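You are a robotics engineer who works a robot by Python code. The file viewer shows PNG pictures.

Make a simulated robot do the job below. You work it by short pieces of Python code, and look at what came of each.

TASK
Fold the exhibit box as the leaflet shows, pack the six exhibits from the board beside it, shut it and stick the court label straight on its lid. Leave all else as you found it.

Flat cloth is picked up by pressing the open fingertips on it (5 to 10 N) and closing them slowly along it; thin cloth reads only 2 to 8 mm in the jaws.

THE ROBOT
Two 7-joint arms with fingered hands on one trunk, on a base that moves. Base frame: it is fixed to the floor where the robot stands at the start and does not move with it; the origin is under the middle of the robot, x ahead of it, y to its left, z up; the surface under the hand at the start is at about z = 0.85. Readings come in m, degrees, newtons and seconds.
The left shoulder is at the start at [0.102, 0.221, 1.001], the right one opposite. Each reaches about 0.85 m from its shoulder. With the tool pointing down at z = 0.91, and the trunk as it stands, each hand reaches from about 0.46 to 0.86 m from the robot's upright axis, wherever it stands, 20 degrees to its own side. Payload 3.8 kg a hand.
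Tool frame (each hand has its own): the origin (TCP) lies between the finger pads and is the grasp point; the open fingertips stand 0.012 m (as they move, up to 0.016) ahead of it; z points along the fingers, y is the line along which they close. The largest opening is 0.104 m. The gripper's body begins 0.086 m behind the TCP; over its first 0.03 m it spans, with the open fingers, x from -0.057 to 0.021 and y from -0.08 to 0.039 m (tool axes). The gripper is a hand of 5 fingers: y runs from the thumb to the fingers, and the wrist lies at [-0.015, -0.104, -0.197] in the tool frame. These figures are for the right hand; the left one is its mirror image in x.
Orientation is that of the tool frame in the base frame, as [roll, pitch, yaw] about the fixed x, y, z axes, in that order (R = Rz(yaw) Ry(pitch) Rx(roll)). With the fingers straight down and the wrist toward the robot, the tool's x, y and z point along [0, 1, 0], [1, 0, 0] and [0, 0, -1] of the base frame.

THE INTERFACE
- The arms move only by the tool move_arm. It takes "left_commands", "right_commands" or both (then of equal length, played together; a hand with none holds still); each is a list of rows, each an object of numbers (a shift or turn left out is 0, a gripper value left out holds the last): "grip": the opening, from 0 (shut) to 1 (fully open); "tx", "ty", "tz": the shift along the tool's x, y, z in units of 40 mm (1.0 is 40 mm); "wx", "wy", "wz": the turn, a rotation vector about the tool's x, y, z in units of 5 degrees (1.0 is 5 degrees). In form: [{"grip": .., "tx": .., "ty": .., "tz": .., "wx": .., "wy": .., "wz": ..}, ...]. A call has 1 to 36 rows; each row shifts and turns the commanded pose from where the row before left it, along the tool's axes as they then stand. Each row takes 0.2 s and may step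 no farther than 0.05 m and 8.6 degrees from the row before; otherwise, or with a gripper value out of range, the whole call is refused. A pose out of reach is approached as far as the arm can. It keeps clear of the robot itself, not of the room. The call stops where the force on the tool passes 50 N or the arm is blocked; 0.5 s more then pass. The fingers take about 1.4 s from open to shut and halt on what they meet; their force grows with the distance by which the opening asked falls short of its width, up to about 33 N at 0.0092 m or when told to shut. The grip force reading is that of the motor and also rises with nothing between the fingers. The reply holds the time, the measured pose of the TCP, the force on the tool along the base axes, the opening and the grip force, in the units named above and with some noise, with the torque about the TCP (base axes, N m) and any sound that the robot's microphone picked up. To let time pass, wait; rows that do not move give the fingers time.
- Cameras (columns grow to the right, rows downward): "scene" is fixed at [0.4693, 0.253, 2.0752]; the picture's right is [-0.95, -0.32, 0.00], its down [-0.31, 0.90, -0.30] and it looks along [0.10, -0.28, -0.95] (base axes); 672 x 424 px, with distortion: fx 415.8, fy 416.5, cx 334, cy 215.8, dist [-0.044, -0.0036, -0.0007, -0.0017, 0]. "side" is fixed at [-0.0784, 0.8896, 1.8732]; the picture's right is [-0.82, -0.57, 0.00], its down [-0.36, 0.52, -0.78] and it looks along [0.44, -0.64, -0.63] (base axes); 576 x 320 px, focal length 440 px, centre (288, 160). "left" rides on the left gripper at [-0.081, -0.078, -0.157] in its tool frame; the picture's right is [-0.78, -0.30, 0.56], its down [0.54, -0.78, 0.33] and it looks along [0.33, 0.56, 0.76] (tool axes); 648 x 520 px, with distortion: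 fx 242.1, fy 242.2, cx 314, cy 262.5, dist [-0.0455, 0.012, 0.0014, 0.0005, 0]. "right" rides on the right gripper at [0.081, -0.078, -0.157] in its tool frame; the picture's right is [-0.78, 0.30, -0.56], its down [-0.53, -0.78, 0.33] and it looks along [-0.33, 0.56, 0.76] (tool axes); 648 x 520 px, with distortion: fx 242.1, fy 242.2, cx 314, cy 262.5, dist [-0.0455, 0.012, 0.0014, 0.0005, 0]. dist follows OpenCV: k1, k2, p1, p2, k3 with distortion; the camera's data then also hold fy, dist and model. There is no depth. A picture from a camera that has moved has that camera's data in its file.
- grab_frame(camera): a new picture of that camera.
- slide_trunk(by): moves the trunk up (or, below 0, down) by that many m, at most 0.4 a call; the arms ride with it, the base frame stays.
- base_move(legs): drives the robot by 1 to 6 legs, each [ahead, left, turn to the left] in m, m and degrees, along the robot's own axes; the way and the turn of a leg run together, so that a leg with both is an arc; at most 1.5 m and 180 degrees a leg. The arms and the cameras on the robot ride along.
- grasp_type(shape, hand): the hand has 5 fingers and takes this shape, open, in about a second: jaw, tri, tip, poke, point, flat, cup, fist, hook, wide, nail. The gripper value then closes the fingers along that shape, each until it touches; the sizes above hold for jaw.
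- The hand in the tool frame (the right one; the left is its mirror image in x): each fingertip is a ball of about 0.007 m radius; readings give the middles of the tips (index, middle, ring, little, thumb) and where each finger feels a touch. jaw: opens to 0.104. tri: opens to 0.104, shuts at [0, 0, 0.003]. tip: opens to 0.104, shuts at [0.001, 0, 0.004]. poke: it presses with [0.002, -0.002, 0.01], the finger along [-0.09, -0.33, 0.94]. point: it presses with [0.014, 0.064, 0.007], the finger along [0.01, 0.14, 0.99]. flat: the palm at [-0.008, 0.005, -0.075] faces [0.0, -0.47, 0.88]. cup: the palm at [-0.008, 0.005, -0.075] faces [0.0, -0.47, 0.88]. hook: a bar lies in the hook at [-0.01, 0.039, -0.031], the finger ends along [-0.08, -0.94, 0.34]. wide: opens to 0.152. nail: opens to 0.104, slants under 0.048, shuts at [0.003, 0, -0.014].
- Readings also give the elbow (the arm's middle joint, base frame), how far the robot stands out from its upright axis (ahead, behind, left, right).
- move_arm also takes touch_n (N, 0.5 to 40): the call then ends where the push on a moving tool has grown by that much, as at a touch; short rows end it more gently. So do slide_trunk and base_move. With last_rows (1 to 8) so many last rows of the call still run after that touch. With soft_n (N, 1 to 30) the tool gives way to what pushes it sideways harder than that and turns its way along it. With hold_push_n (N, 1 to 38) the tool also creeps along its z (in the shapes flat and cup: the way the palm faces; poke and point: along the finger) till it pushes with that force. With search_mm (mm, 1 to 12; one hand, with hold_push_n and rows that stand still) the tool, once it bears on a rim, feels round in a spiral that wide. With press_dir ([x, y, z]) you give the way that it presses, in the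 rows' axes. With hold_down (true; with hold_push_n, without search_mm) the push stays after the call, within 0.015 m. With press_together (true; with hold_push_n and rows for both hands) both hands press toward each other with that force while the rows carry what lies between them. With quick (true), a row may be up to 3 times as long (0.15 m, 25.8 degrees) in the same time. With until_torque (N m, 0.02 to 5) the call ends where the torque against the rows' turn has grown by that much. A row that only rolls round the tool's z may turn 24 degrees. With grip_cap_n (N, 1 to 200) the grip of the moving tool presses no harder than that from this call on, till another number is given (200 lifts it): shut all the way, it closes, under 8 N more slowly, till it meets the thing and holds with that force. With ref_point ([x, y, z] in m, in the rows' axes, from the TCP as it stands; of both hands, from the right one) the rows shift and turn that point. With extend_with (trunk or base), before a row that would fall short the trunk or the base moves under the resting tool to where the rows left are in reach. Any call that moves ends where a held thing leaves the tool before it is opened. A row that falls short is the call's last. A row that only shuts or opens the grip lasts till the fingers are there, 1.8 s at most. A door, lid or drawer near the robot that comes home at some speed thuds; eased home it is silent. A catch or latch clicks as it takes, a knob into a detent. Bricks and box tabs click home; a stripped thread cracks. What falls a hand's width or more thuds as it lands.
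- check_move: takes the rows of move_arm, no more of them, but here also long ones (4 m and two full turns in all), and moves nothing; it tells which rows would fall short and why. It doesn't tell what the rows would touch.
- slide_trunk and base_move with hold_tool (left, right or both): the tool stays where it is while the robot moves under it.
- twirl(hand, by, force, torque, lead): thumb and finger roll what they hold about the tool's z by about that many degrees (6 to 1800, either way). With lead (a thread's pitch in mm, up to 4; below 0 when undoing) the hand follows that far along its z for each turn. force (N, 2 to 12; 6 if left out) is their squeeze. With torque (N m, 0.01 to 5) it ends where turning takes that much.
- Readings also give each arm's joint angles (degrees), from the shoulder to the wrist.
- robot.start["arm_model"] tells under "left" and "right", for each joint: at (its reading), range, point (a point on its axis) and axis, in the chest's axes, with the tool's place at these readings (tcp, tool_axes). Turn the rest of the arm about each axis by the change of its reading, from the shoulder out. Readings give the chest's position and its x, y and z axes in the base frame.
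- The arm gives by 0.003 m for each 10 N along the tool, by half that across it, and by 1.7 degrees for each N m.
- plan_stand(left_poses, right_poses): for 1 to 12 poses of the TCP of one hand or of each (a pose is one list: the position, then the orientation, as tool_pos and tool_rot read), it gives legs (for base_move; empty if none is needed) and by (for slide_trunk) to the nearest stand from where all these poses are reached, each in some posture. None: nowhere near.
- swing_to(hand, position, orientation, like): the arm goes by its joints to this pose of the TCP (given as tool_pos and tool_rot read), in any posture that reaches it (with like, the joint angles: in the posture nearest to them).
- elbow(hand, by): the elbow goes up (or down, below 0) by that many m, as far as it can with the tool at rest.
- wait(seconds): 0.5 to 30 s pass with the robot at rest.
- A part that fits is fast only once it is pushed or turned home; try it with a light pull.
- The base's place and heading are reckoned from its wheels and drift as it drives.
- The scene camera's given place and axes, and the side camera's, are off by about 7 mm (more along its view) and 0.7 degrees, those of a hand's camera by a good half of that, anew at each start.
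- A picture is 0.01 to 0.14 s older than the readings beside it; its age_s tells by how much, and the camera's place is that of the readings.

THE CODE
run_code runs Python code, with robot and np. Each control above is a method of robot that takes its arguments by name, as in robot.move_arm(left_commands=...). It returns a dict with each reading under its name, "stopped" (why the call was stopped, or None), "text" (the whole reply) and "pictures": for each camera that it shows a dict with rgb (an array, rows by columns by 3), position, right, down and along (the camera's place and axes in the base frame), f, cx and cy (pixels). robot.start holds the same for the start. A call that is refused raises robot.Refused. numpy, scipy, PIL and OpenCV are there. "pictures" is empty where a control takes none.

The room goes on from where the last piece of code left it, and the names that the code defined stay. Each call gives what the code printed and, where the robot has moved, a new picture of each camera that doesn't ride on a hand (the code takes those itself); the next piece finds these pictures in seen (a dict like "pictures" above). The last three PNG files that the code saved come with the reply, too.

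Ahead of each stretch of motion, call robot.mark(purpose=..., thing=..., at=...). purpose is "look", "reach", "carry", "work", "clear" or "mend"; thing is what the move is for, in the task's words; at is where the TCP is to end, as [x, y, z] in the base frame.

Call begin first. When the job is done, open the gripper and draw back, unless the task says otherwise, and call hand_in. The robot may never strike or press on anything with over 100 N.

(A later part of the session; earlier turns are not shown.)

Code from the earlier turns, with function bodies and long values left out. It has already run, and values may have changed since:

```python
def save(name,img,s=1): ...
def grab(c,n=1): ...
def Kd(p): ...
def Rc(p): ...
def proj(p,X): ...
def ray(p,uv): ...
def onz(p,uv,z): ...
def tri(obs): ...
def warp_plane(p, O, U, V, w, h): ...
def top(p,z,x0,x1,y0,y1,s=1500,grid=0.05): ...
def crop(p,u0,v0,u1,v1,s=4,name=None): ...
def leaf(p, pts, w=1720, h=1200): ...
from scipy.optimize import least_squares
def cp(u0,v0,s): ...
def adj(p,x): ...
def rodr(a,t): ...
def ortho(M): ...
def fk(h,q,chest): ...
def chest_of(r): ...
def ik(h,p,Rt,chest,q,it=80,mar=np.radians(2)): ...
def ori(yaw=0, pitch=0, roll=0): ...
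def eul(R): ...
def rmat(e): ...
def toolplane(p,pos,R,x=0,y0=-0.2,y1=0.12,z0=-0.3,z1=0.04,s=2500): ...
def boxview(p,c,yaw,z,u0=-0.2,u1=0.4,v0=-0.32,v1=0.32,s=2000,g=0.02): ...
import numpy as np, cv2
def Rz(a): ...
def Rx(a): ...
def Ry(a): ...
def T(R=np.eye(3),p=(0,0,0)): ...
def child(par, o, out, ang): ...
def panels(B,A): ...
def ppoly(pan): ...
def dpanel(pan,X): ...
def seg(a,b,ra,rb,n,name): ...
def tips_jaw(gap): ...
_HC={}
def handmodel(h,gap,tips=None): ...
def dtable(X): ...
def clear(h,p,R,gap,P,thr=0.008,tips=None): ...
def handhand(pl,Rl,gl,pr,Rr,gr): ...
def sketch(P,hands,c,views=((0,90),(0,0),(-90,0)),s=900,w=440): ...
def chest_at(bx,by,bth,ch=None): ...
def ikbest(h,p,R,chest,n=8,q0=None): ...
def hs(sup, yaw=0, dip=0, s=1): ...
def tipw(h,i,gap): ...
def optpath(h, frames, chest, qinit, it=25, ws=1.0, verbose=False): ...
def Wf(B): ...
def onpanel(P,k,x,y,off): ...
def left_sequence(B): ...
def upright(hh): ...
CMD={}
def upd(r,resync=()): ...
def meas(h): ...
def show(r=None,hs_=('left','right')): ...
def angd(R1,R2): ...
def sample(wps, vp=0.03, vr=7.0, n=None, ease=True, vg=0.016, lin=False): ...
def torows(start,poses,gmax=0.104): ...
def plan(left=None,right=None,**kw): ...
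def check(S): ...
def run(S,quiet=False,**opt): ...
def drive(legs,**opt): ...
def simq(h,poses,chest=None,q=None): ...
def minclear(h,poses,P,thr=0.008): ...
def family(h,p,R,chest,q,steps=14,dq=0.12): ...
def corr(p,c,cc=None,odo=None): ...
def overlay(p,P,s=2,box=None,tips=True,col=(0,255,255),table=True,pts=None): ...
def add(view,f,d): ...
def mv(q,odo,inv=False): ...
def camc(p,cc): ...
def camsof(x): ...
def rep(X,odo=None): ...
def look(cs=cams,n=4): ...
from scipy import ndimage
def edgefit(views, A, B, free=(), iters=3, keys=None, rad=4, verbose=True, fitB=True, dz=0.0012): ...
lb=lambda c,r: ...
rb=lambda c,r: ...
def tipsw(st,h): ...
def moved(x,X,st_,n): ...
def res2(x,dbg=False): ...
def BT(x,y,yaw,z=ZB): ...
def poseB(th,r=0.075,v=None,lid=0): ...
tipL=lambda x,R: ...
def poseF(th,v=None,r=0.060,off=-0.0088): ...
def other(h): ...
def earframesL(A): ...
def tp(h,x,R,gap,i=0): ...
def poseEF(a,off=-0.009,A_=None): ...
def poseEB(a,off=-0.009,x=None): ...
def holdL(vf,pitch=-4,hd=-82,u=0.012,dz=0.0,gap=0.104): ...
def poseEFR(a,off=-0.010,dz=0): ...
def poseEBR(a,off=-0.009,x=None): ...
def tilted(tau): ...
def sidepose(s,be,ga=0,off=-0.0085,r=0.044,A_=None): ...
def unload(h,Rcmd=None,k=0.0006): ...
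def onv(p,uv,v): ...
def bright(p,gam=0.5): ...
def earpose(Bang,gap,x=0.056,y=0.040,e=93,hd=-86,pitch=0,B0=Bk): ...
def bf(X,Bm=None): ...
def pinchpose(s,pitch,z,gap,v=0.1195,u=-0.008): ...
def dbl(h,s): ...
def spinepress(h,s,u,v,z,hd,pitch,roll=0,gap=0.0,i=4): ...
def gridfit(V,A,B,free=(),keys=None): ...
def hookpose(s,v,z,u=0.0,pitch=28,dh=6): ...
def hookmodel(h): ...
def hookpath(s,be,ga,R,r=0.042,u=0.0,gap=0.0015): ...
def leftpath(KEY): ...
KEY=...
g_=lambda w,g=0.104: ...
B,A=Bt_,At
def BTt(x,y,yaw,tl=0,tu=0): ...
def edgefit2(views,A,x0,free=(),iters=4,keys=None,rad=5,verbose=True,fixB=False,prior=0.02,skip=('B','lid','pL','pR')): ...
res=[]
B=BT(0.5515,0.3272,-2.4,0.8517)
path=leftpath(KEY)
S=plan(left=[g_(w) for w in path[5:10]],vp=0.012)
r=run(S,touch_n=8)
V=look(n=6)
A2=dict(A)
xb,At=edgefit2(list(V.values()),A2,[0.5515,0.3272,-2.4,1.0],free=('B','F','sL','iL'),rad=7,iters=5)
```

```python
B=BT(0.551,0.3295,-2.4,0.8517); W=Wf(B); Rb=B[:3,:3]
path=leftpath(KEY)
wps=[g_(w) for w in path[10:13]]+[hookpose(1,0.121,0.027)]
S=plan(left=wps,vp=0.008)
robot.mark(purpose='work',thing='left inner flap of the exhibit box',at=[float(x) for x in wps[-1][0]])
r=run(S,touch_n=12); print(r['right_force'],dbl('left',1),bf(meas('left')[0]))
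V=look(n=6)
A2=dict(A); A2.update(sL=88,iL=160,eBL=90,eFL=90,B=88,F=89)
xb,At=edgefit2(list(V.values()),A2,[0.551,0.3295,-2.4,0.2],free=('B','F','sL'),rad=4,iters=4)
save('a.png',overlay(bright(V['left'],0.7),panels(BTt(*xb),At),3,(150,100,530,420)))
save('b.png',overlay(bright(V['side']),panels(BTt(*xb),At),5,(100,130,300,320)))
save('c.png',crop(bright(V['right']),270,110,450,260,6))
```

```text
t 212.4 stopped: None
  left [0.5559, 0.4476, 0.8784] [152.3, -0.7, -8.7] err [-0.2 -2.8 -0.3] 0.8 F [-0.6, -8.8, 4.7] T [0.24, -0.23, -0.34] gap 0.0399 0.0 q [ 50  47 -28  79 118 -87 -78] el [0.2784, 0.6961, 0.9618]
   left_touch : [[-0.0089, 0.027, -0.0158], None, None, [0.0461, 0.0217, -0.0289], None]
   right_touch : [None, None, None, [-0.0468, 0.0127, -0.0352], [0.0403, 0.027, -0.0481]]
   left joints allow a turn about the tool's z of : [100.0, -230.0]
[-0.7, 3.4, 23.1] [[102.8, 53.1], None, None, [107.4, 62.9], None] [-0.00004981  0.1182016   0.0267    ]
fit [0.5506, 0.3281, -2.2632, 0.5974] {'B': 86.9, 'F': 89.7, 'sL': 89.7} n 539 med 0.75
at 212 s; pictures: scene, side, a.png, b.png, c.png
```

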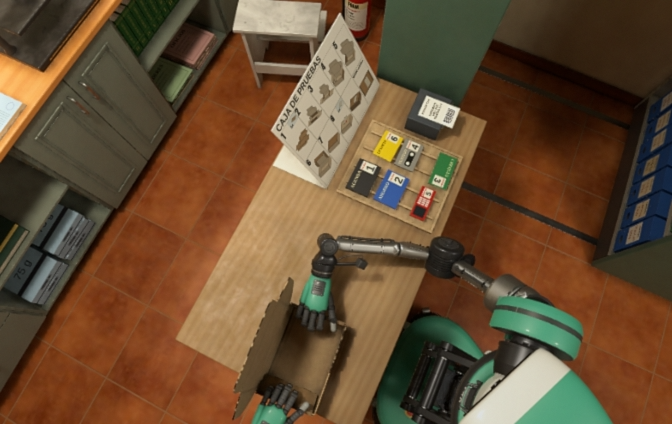

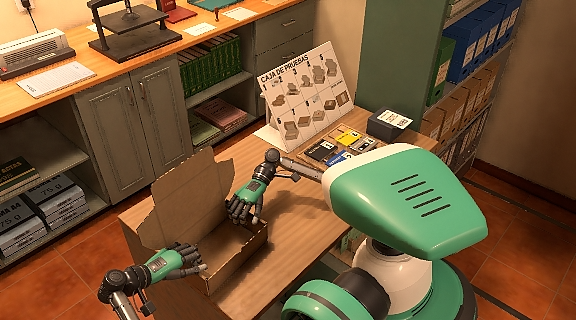

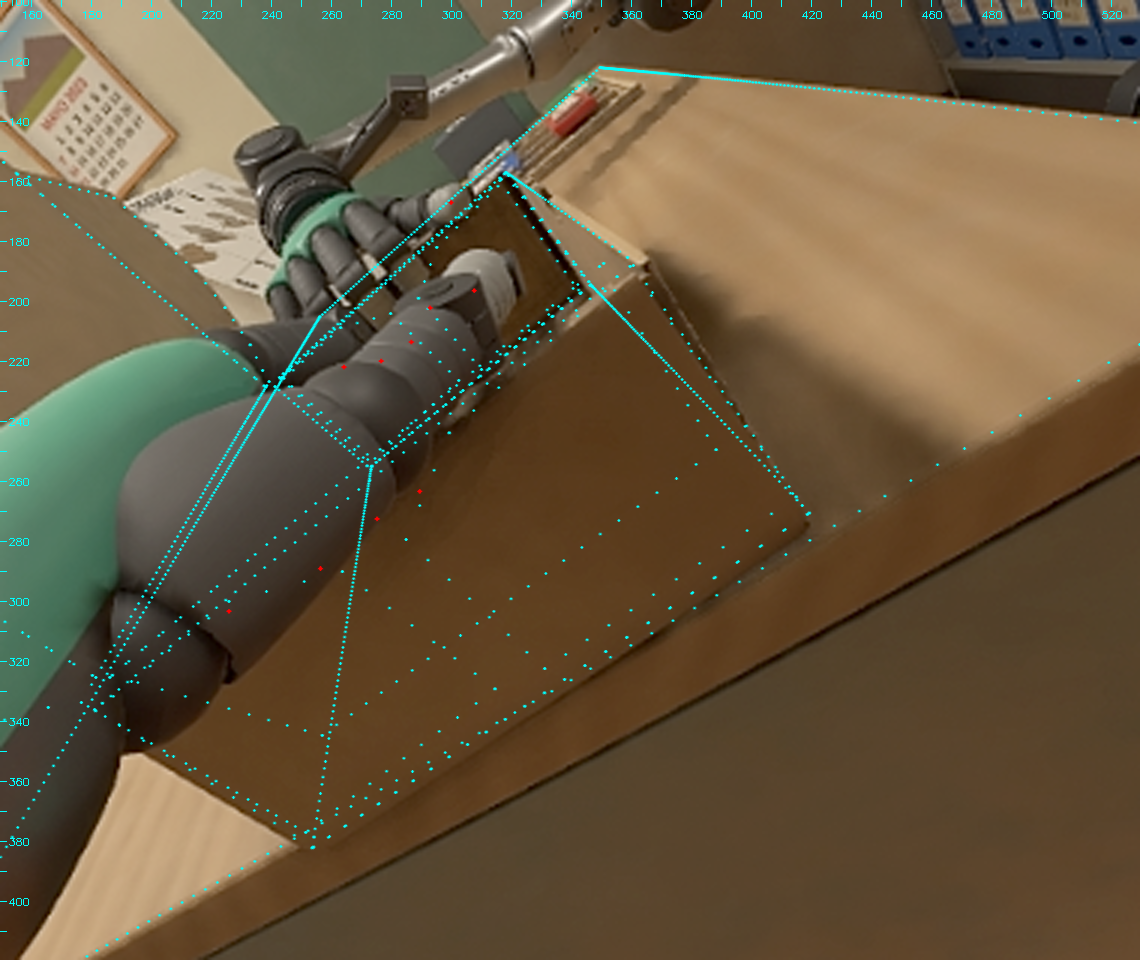

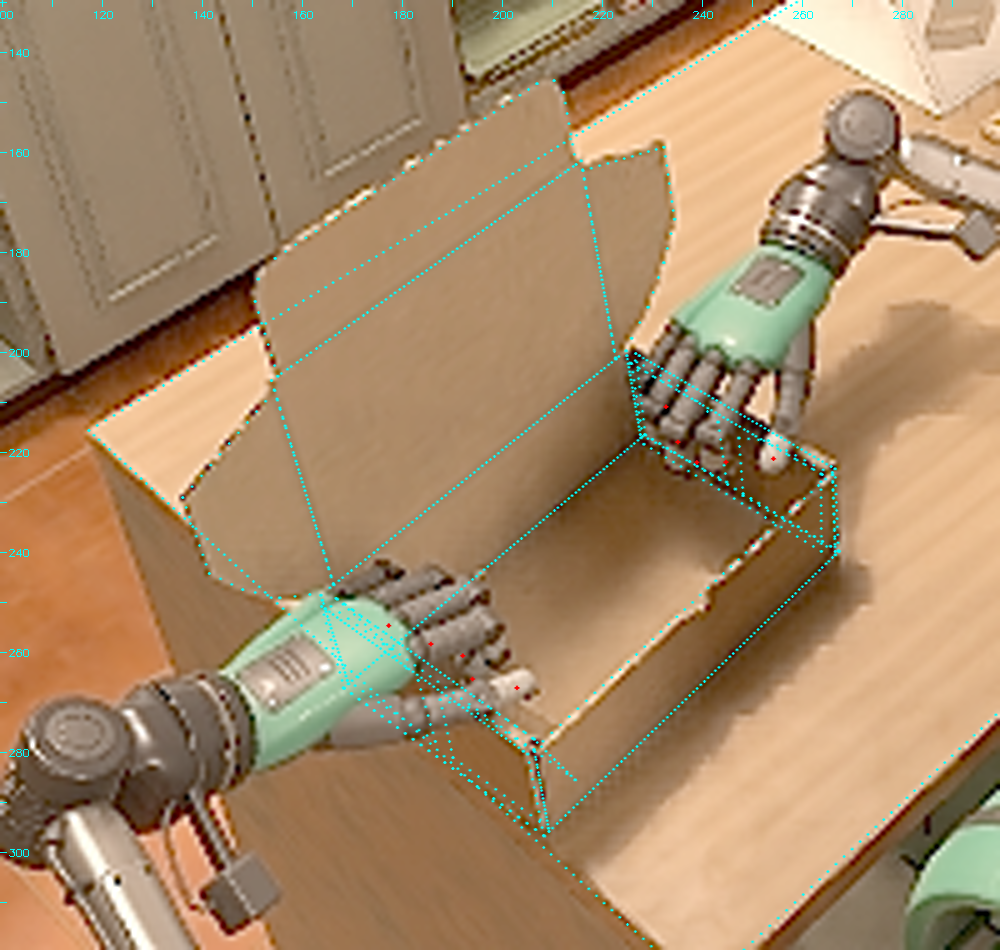

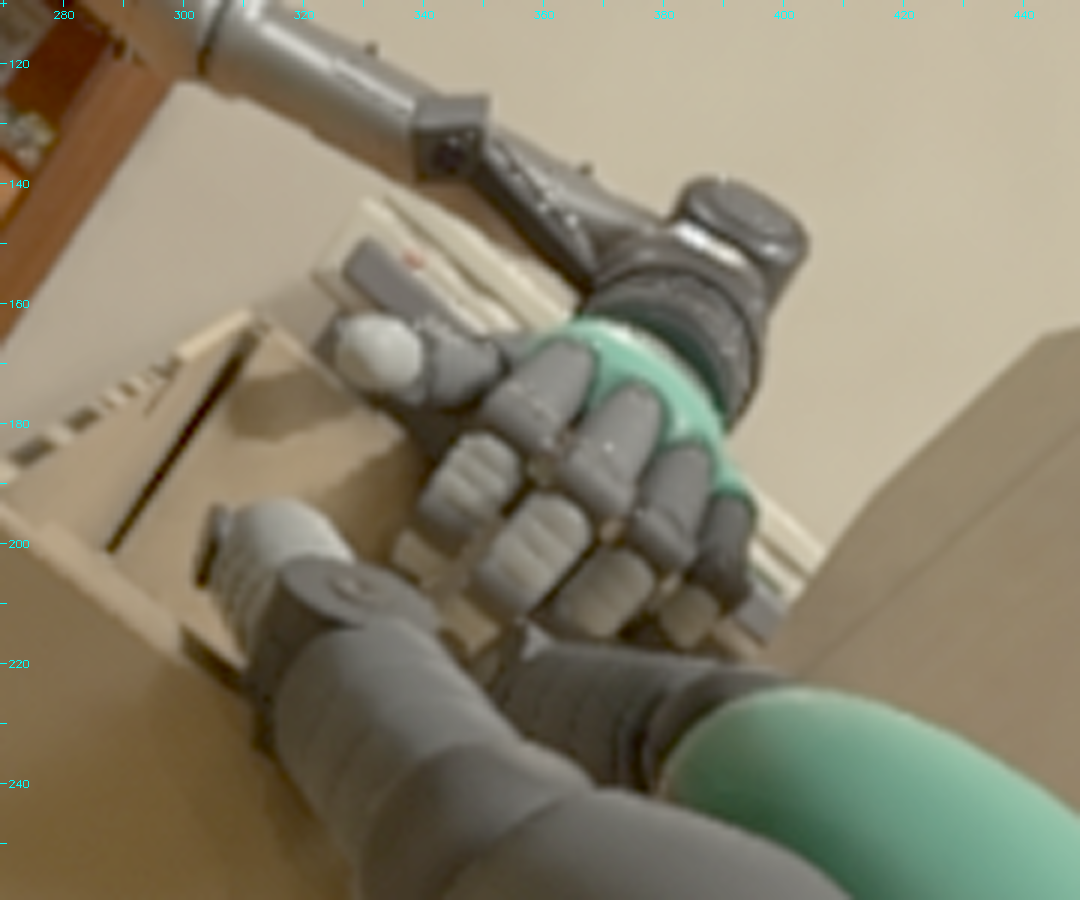

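```python
S=plan(left=[hookpose(1,0.1225,0.010)],vp=0.003)
robot.mark(purpose='work',thing='tabs of the left inner flap',at=[float(x) for x in hookpose(1,0.1225,0.018)[0]])
r=run(S); print(r['right_force'],dbl('left',1),bf(meas('left')[0]))
V=look(n=6)
save('a.png',crop(bright(V['left'],0.7),270,140,430,300,7))
save('c.png',crop(bright(V['right']),270,110,450,260,6))
save('b.png',crop(bright(V['scene']),240,350,340,424,10))
```

```text
t 214.5 stopped: None
  left [0.5551, 0.4474, 0.8713] [152.1, -1.8, -9.8] err [-1.  -4.5  9.6] 2.3 F [-4.9, -12.8, 23.4] T [0.29, -0.64, -0.75] gap 0.04 0.1 q [ 49  47 -28  78 118 -88 -80] el [0.2782, 0.6949, 0.9578]
   left_touch : [None, None, None, [0.0488, 0.0184, -0.031], [-0.0429, 0.0279, -0.0465]]
   right_touch : [None, None, None, [-0.0448, 0.0125, -0.0352], [0.0417, 0.0267, -0.048]]
   left joints allow a turn about the tool's z of : [100.0, -230.0]
[5.7, 5.6, 21.5] [None, None, None, [110.1, 57.1], [120.8, 72.4]] [-0.00084074  0.11796827  0.0196    ]
at 214 s; pictures: scene, side, a.png, c.png, b.png
```

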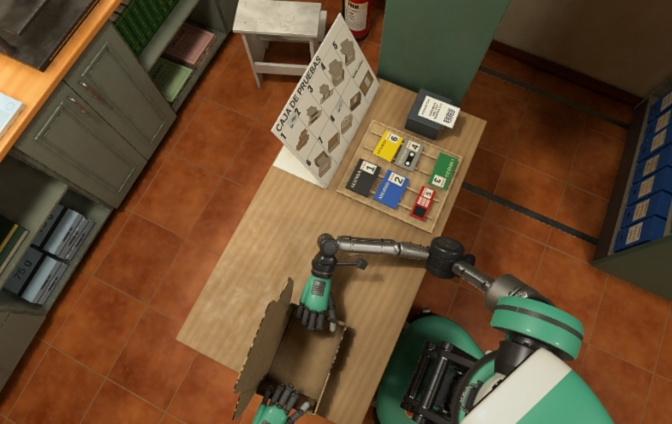

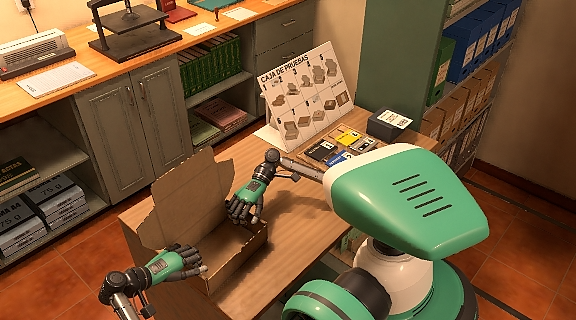

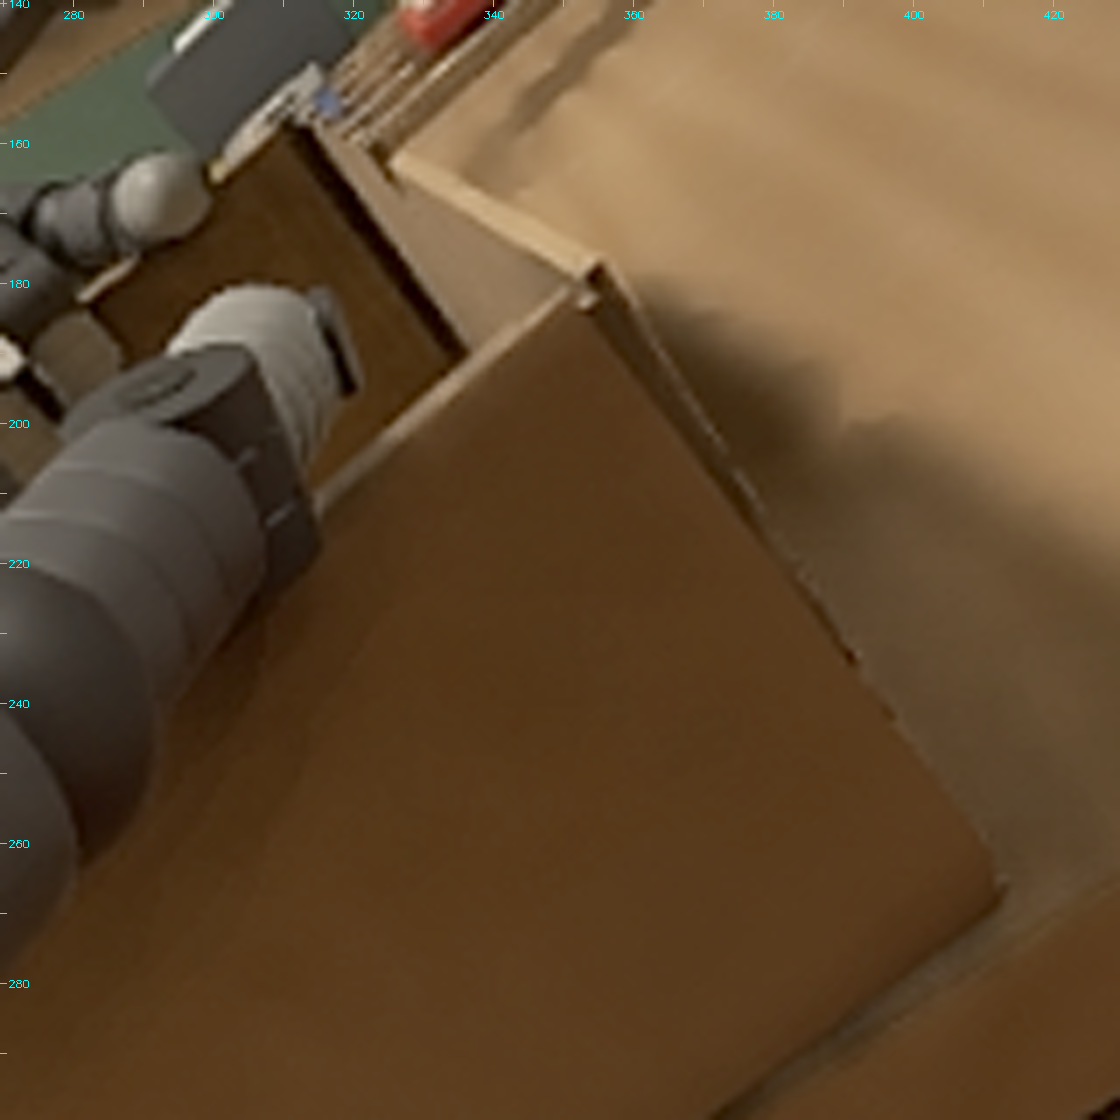

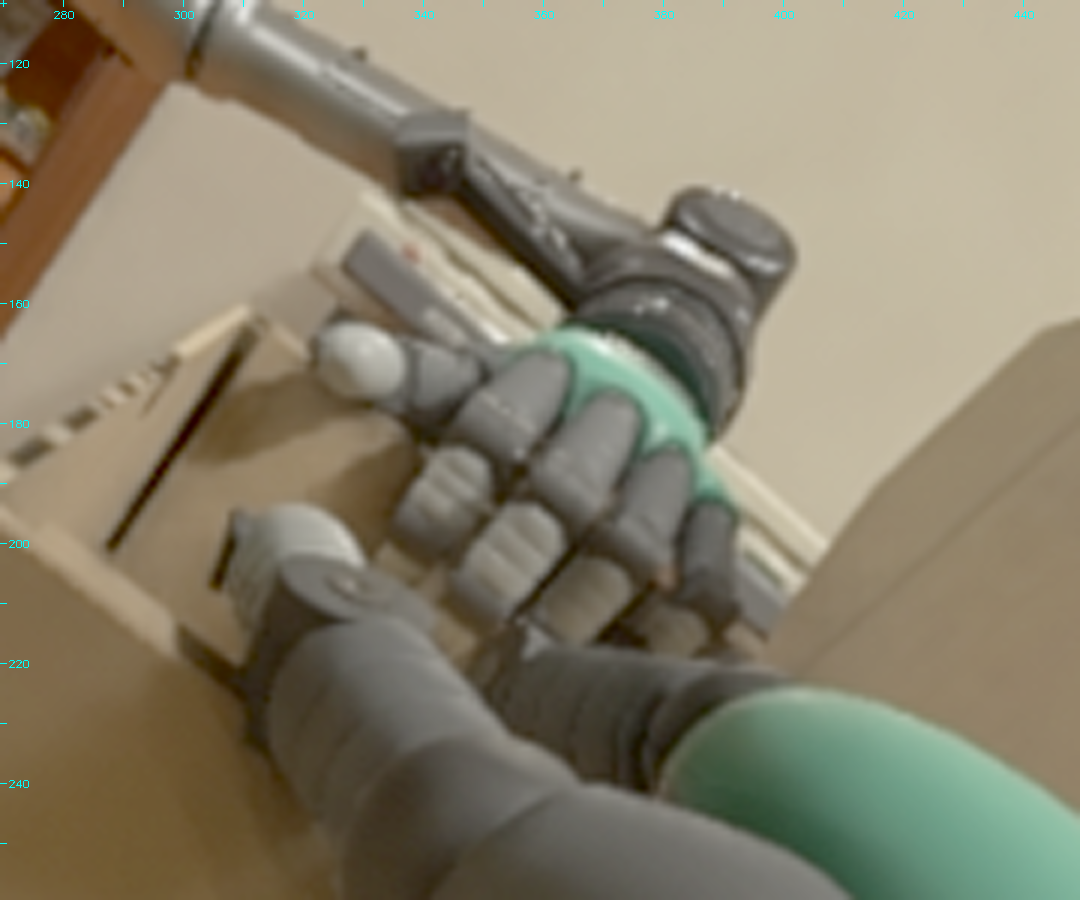

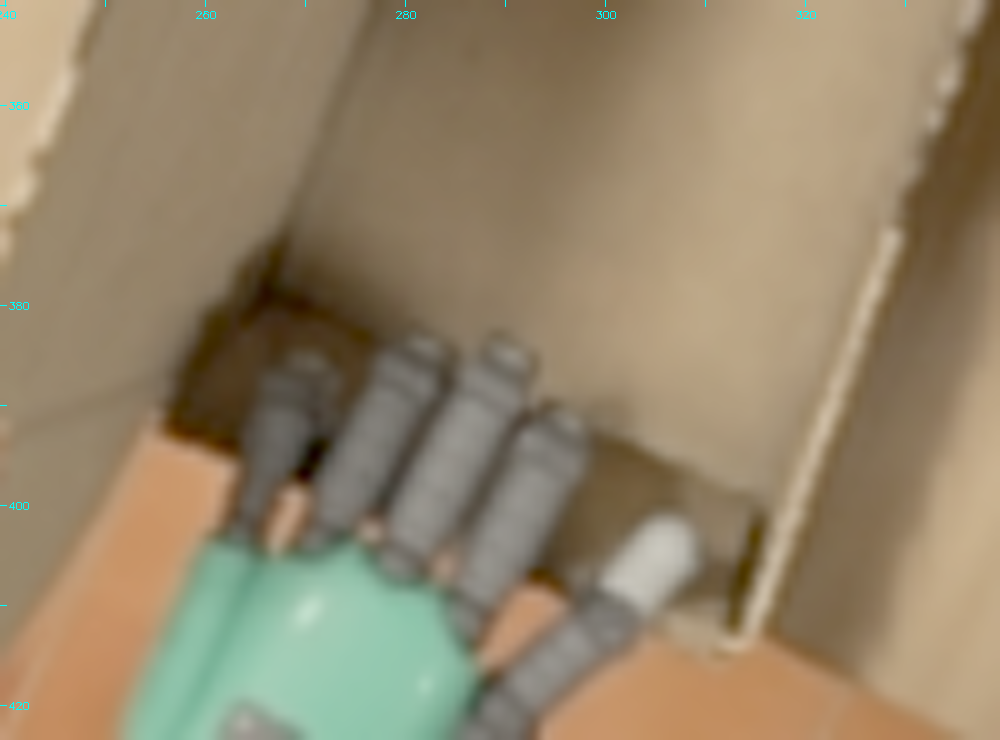

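```python
p,R,g=CMD['left']
S={'left':[(p+Rb@[0,-0.0008*min(k+1,3),0.003*min(k+1,3)],R,g_) for k,g_ in enumerate((0.104,0.096,0.086,0.076,0.066,0.066))]}
r=run(S,grip_cap_n=15); print(r['right_force'],dbl('left',1),bf(meas('left')[0]))
V=look(n=6)
save('b.png',crop(bright(V['scene']),240,350,340,424,10))
save('c.png',crop(bright(V['right']),270,110,450,260,6))
```

```text
t 215.8 stopped: None
  left [0.5545, 0.4437, 0.8715] [152.5, -0.4, -9.3] err [-1.5 -5.8  0.8] 1.1 F [-1.2, -17.2, 7.8] T [0.45, -0.07, -0.35] gap 0.0331 15.4 q [ 50  48 -29  78 119 -87 -78] el [0.2814, 0.6977, 0.961]
   left_mean force : [-1.61, -14.99, 7.87]
   left_touch : [[-0.0091, 0.0213, -0.0195], [0.0067, 0.0183, -0.0147], [0.0253, 0.0168, -0.0204], [0.0459, 0.0169, -0.0349], [-0.0437, 0.0243, -0.0459]]
   right_mean force : [1.03, 5.61, 22.98]
   right_touch : [None, None, None, [-0.0462, 0.0131, -0.0345], [0.0422, 0.0272, -0.0481]]
   left joints allow a turn about the tool's z of : [100.0, -230.0]
[1.4, 6.0, 22.8] [[105.5, 46.9], [104.1, 41.3], [105.8, 45.8], [109.9, 58.9], [119.2, 71.4]] [-0.00128527  0.11424639  0.0198    ]
at 216 s; pictures: scene, side, b.png, c.png
```

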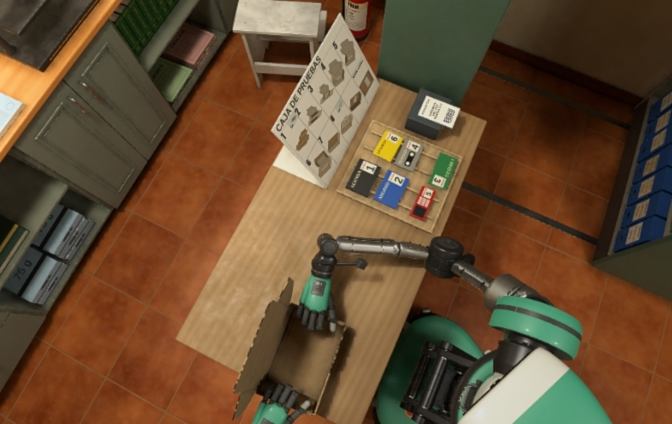

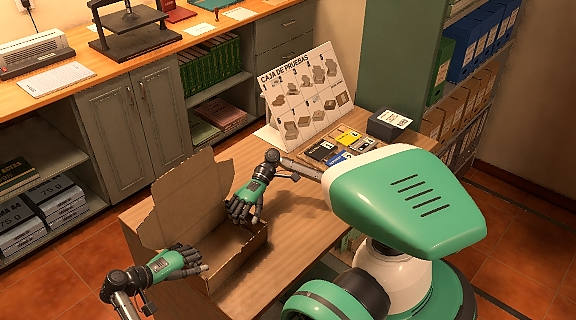

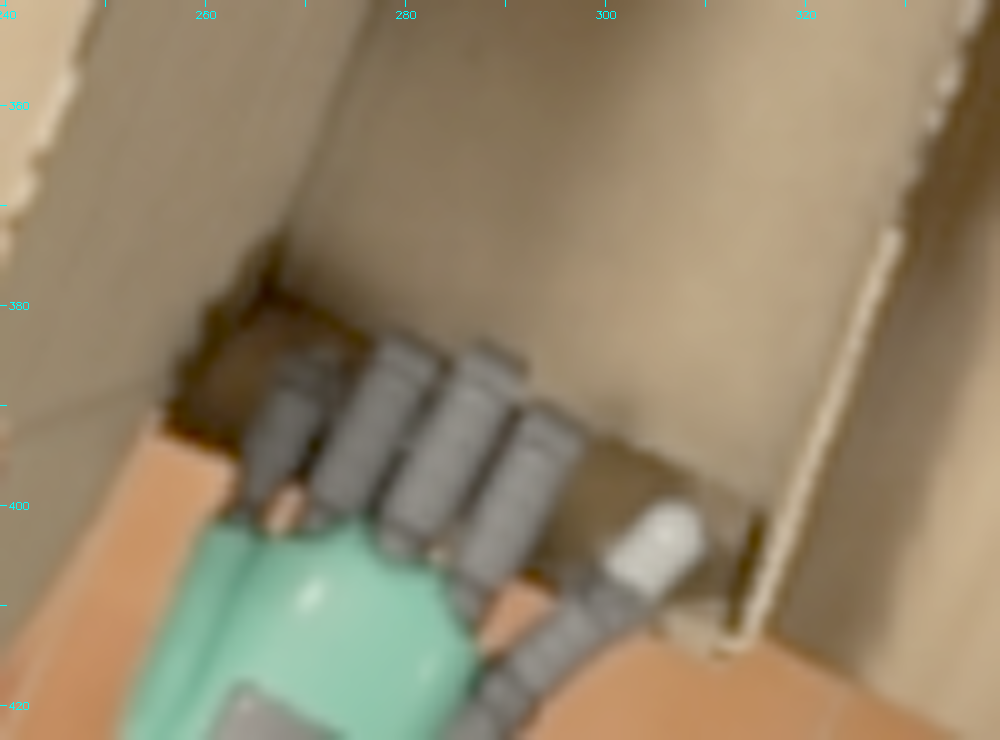

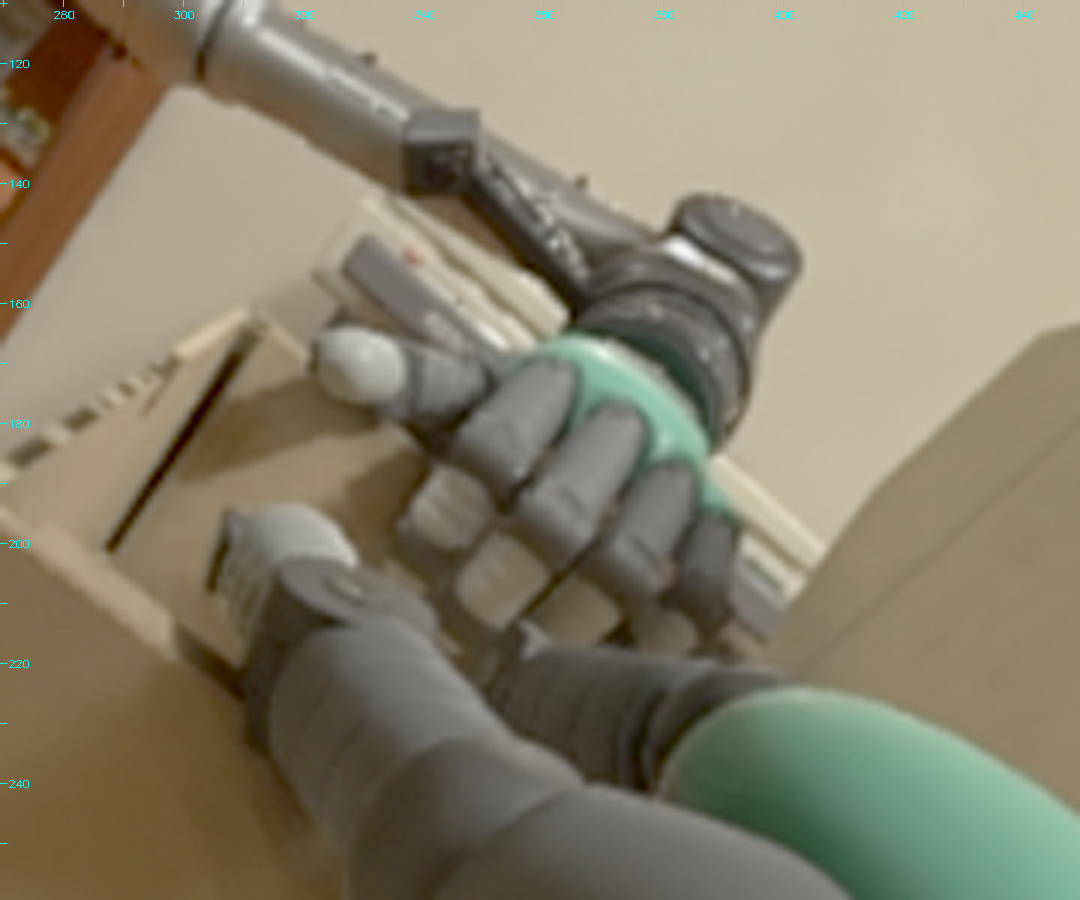

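```python
X,rad,nm=_HC['left',0.999]
def hookinfo(hd,pitch,roll):
    R=ori(hd,pitch,roll); Y=X@R.T   # box axes; inward=-v
    out={}
    for k in('index','middle','ring','little'):
        m=nm==k+'3'; i=np.argmax((Y[m,1]+rad[m])-0.2*Y[m,2]); out[k]=(round((Y[m,1][i]+rad[m][i])*1000),round(Y[m,2][i]*1000))
    face=max(v[0] for k,v in out.items() if k!='little')/1000
    und={}
    for k in('index1','middle1','ring1','little1','thumb'):
        m=(nm==k); d=np.clip(np.abs(Y[m,1]-(face+0.005))-0.005,0,None); ok=d<rad[m]
        und[k]=round(float((Y[m,2][ok]-np.sqrt(rad[m][ok]**2-d[ok]**2)).min())*1000) if ok.any() else None
    return out,und
for a in [(-96,28,0),(-96,28,12),(-96,28,-12),(-100,22,12),(-100,22,-12),(-100,15,12),(-100,15,-12),(-104,22,-14)]:
    print(a,*hookinfo(*a))
```

```text
(-96, 28, 0) {'index': (-11, 26), 'middle': (-20, 23), 'ring': (-18, 24), 'little': (-7, 33)} {'index1': 64, 'middle1': 67, 'ring1': 66, 'little1': 65, 'thumb': 51}
(-96, 28, 12) {'index': (-12, 25), 'middle': (-19, 25), 'ring': (-15, 30), 'little': (-2, 41)} {'index1': 61, 'middle1': 67, 'ring1': 70, 'little1': 71, 'thumb': 42}
(-96, 28, -12) {'index': (-11, 27), 'middle': (-22, 21), 'ring': (-21, 19), 'little': (-12, 24)} {'index1': 65, 'middle1': 65, 'ring1': 62, 'little1': 57, 'thumb': 59}
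(-100, 22, 12) {'index': (-13, 23), 'middle': (-22, 22), 'ring': (-20, 28), 'little': (-9, 40)} {'index1': 60, 'middle1': 68, 'ring1': 71, 'little1': 72, 'thumb': 40}
(-100, 22, -12) {'index': (-13, 26), 'middle': (-24, 18), 'ring': (-25, 16), 'little': (-18, 22)} {'index1': 65, 'middle1': 66, 'ring1': 63, 'little1': 60, 'thumb': 58}
(-100, 15, 12) {'index': (-16, 20), 'middle': (-25, 19), 'ring': (-23, 25), 'little': (-13, 39)} {'index1': 59, 'middle1': 67, 'ring1': 71, 'little1': 74, 'thumb': 38}
(-100, 15, -12) {'index': (-16, 23), 'middle': (-26, 14), 'ring': (-27, 13), 'little': (-20, 20)} {'index1': 66, 'middle1': 67, 'ring1': 64, 'little1': 61, 'thumb': 56}
(-104, 22, -14) {'index': (-13, 26), 'middle': (-25, 18), 'ring': (-27, 15), 'little': (-22, 21)} {'index1': 65, 'middle1': 67, 'ring1': 63, 'little1': 59, 'thumb': 60}
at 216 s; pictures: none, as the robot has not moved
```

```python
p,R,g=CMD['left']
t1=(W(0.0,0.121,0.0215),Rb@ori(-96,23,-11),0.080)
t2=(W(0.0,0.127,0.0215),Rb@ori(-96,23,-11),0.060)
S=plan(left=[t1,t2],vp=0.002,vr=4,vg=0.01); S['left']+=[t2]*2
check(S)
r=run(S,grip_cap_n=28); print(r['right_force'],dbl('left',1),bf(meas('left')[0]))
V=look(n=6)
save('b.png',crop(bright(V['scene']),240,350,340,424,10))
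save('c.png',crop(bright(V['right']),270,110,450,260,6))
save('a.png',crop(bright(V['left'],0.7),270,140,430,300,7))
```

```text
check 10 rows: every row is in reach
left fingertips at the last pose, as now bent (base frame): [[0.551, 0.442, 0.902], [0.568, 0.438, 0.896], [0.586, 0.439, 0.895], [0.608, 0.44, 0.903], [0.513, 0.438, 0.938]]
t 218.3 stopped: None
  left [0.5557, 0.4478, 0.8726] [157.0, 9.7, -13.8] err [-0.6 -8.6 -0.6] 1.3 F [-5.1, -25.3, 4.8] T [0.52, -0.26, -0.52] gap 0.0294 23.0 q [ 60  42 -36  68 115 -98 -73] el [0.3149, 0.6716, 0.9741]
   left_mean force : [-4.75, -24.2, 5.02]
   left_touch : [[-0.011, 0.0172, -0.0178], [0.0069, 0.0147, -0.0167], [0.023, 0.0124, -0.0217], [0.0468, 0.0103, -0.0335], None]
   right_mean force : [2.56, 13.54, 22.69]
   right_touch : [None, None, None, [-0.0461, 0.0144, -0.0335], [0.0417, 0.0282, -0.0486]]
   left joints allow a turn about the tool's z of : [30.0, -260.0]
[2.7, 13.5, 22.2] [[111.1, 45.5], [109.5, 40.6], [110.2, 41.5], [111.7, 47.4], None] [-0.00025801  0.11839305  0.0209    ]
at 218 s; pictures: scene, side, b.png, c.png, a.png
```

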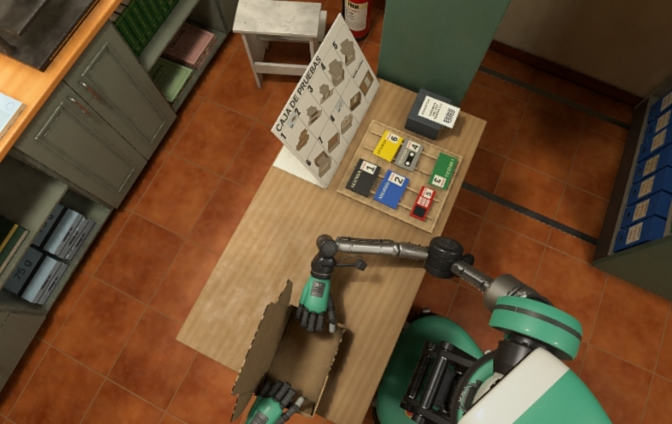

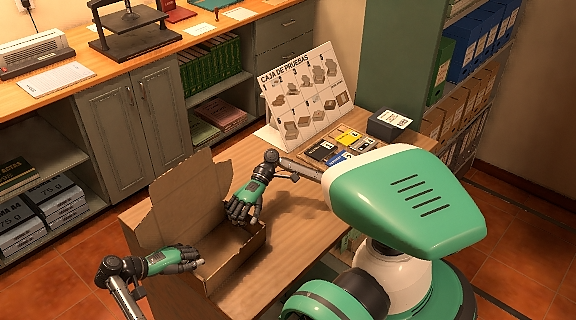

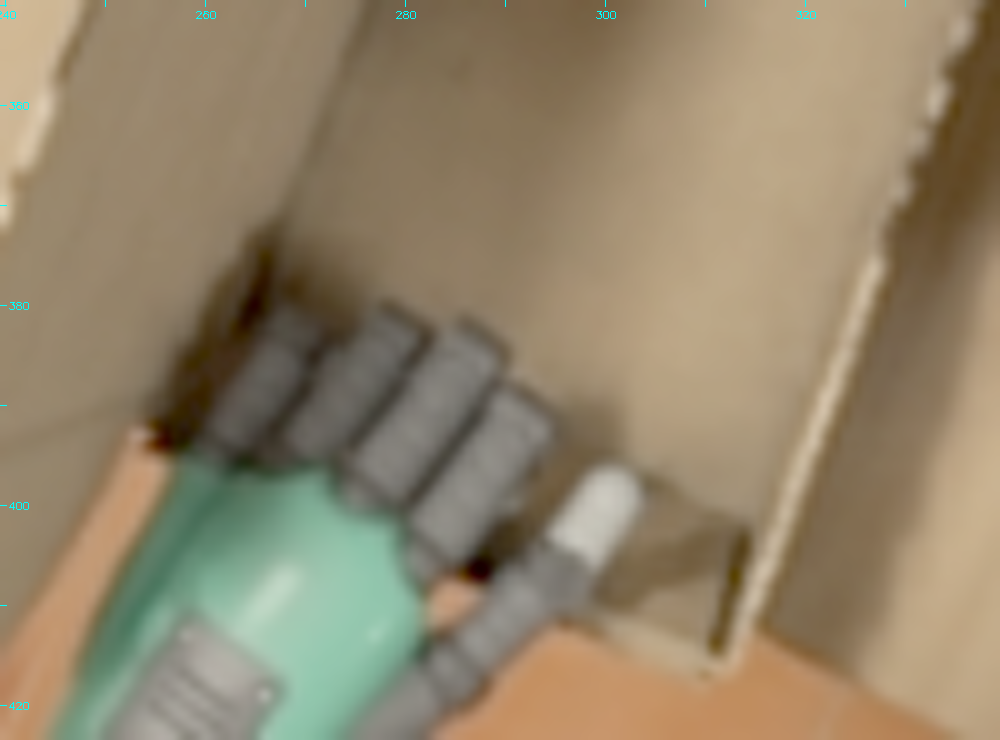

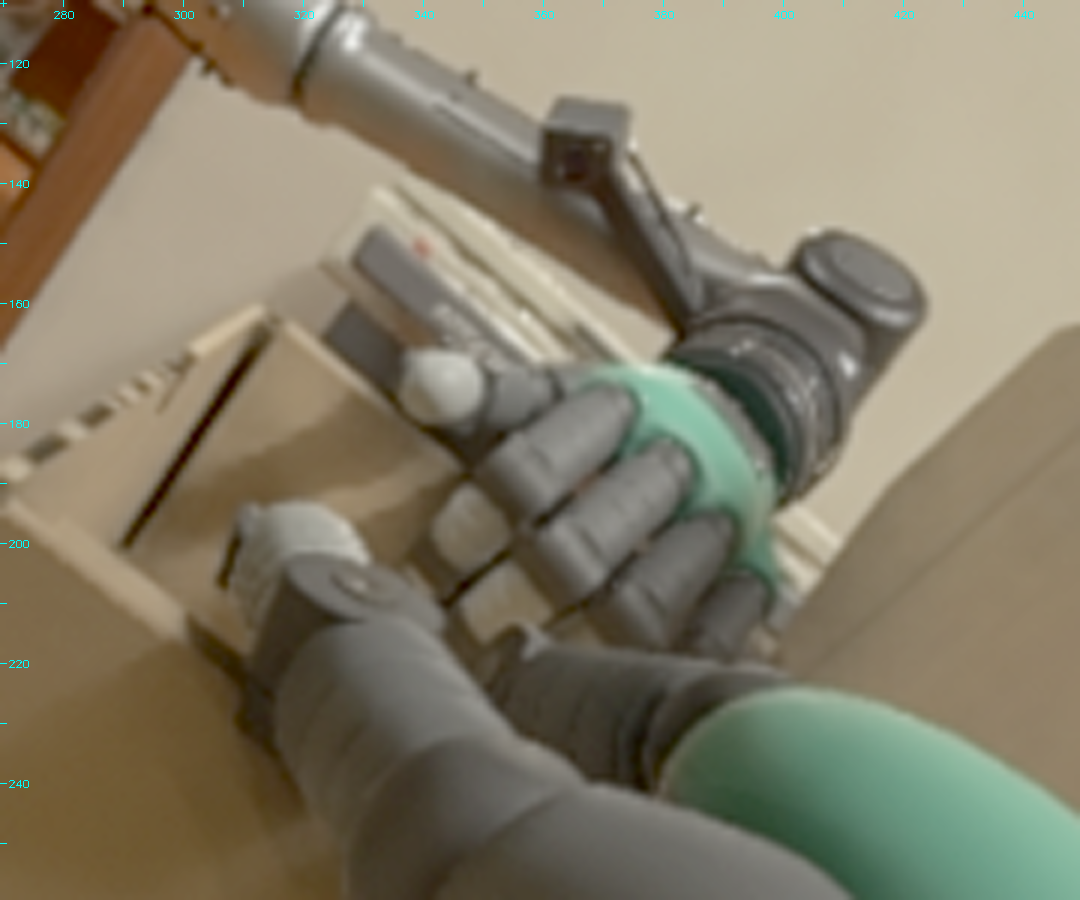

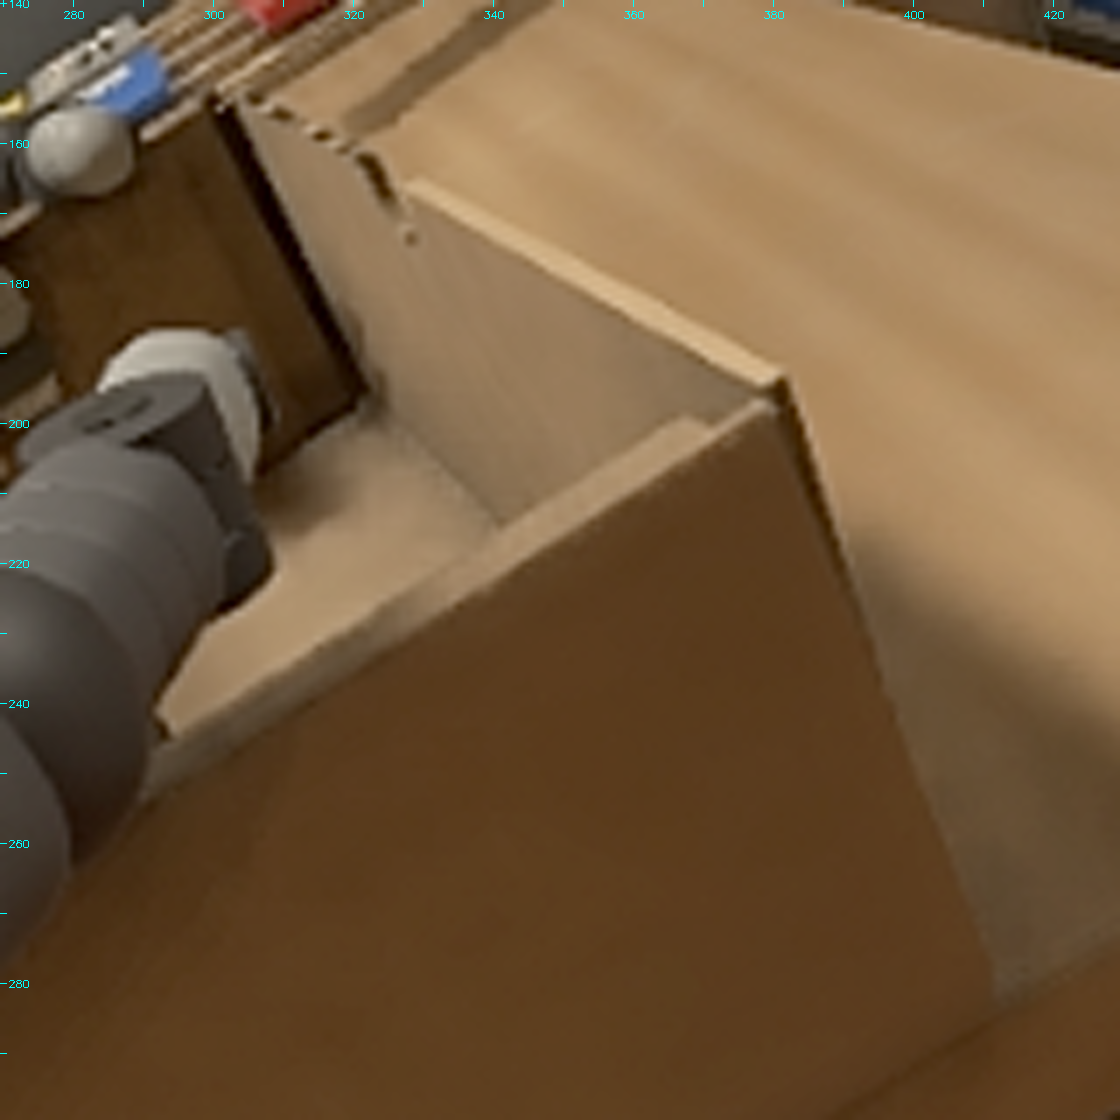

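```python
p,R,g=CMD['left']
S={'left':[(p+Rb@[0,0,0.0012*min(k+1,4)],R,g_) for k,g_ in enumerate((0.056,0.052,0.048,0.044,0.044,0.044))]}
r=run(S); print(r['right_force'],dbl('left',1),bf(meas('left')[0]))
V=look(n=6)
save('b.png',crop(bright(V['scene']),240,350,340,424,10))
save('c.png',crop(bright(V['right']),270,110,450,260,6))
save('a.png',crop(bright(V['left'],0.7),270,140,430,300,7))
```

```text
t 219.6 stopped: None
  left [0.5555, 0.4482, 0.8746] [157.0, 10.2, -13.7] err [-0.8 -8.2 -3.4] 1.1 F [-3.8, -23.1, -0.2] T [0.54, -0.11, -0.47] gap 0.0286 28.3 q [ 60  43 -36  68 115 -98 -72] el [0.3158, 0.6713, 0.9756]
   left_mean force : [-3.07, -22.65, -0.94]
   left_touch : [[-0.0108, 0.0168, -0.0186], [0.0058, 0.0144, -0.0189], [0.0241, 0.0121, -0.0228], [0.0469, 0.0102, -0.0356], None]
   right_mean force : [2.78, 16.7, 23.45]
   right_touch : [None, None, None, [-0.0457, 0.0138, -0.0345], [0.0413, 0.0272, -0.0489]]
   left joints allow a turn about the tool's z of : [30.0, -260.0]
[3.6, 17.0, 23.7] [[112.0, 48.1], [111.1, 44.5], [111.1, 43.9], [112.9, 50.8], None] [-0.00047459  0.11878432  0.0229    ]
at 220 s; pictures: scene, side, b.png, c.png, a.png
```

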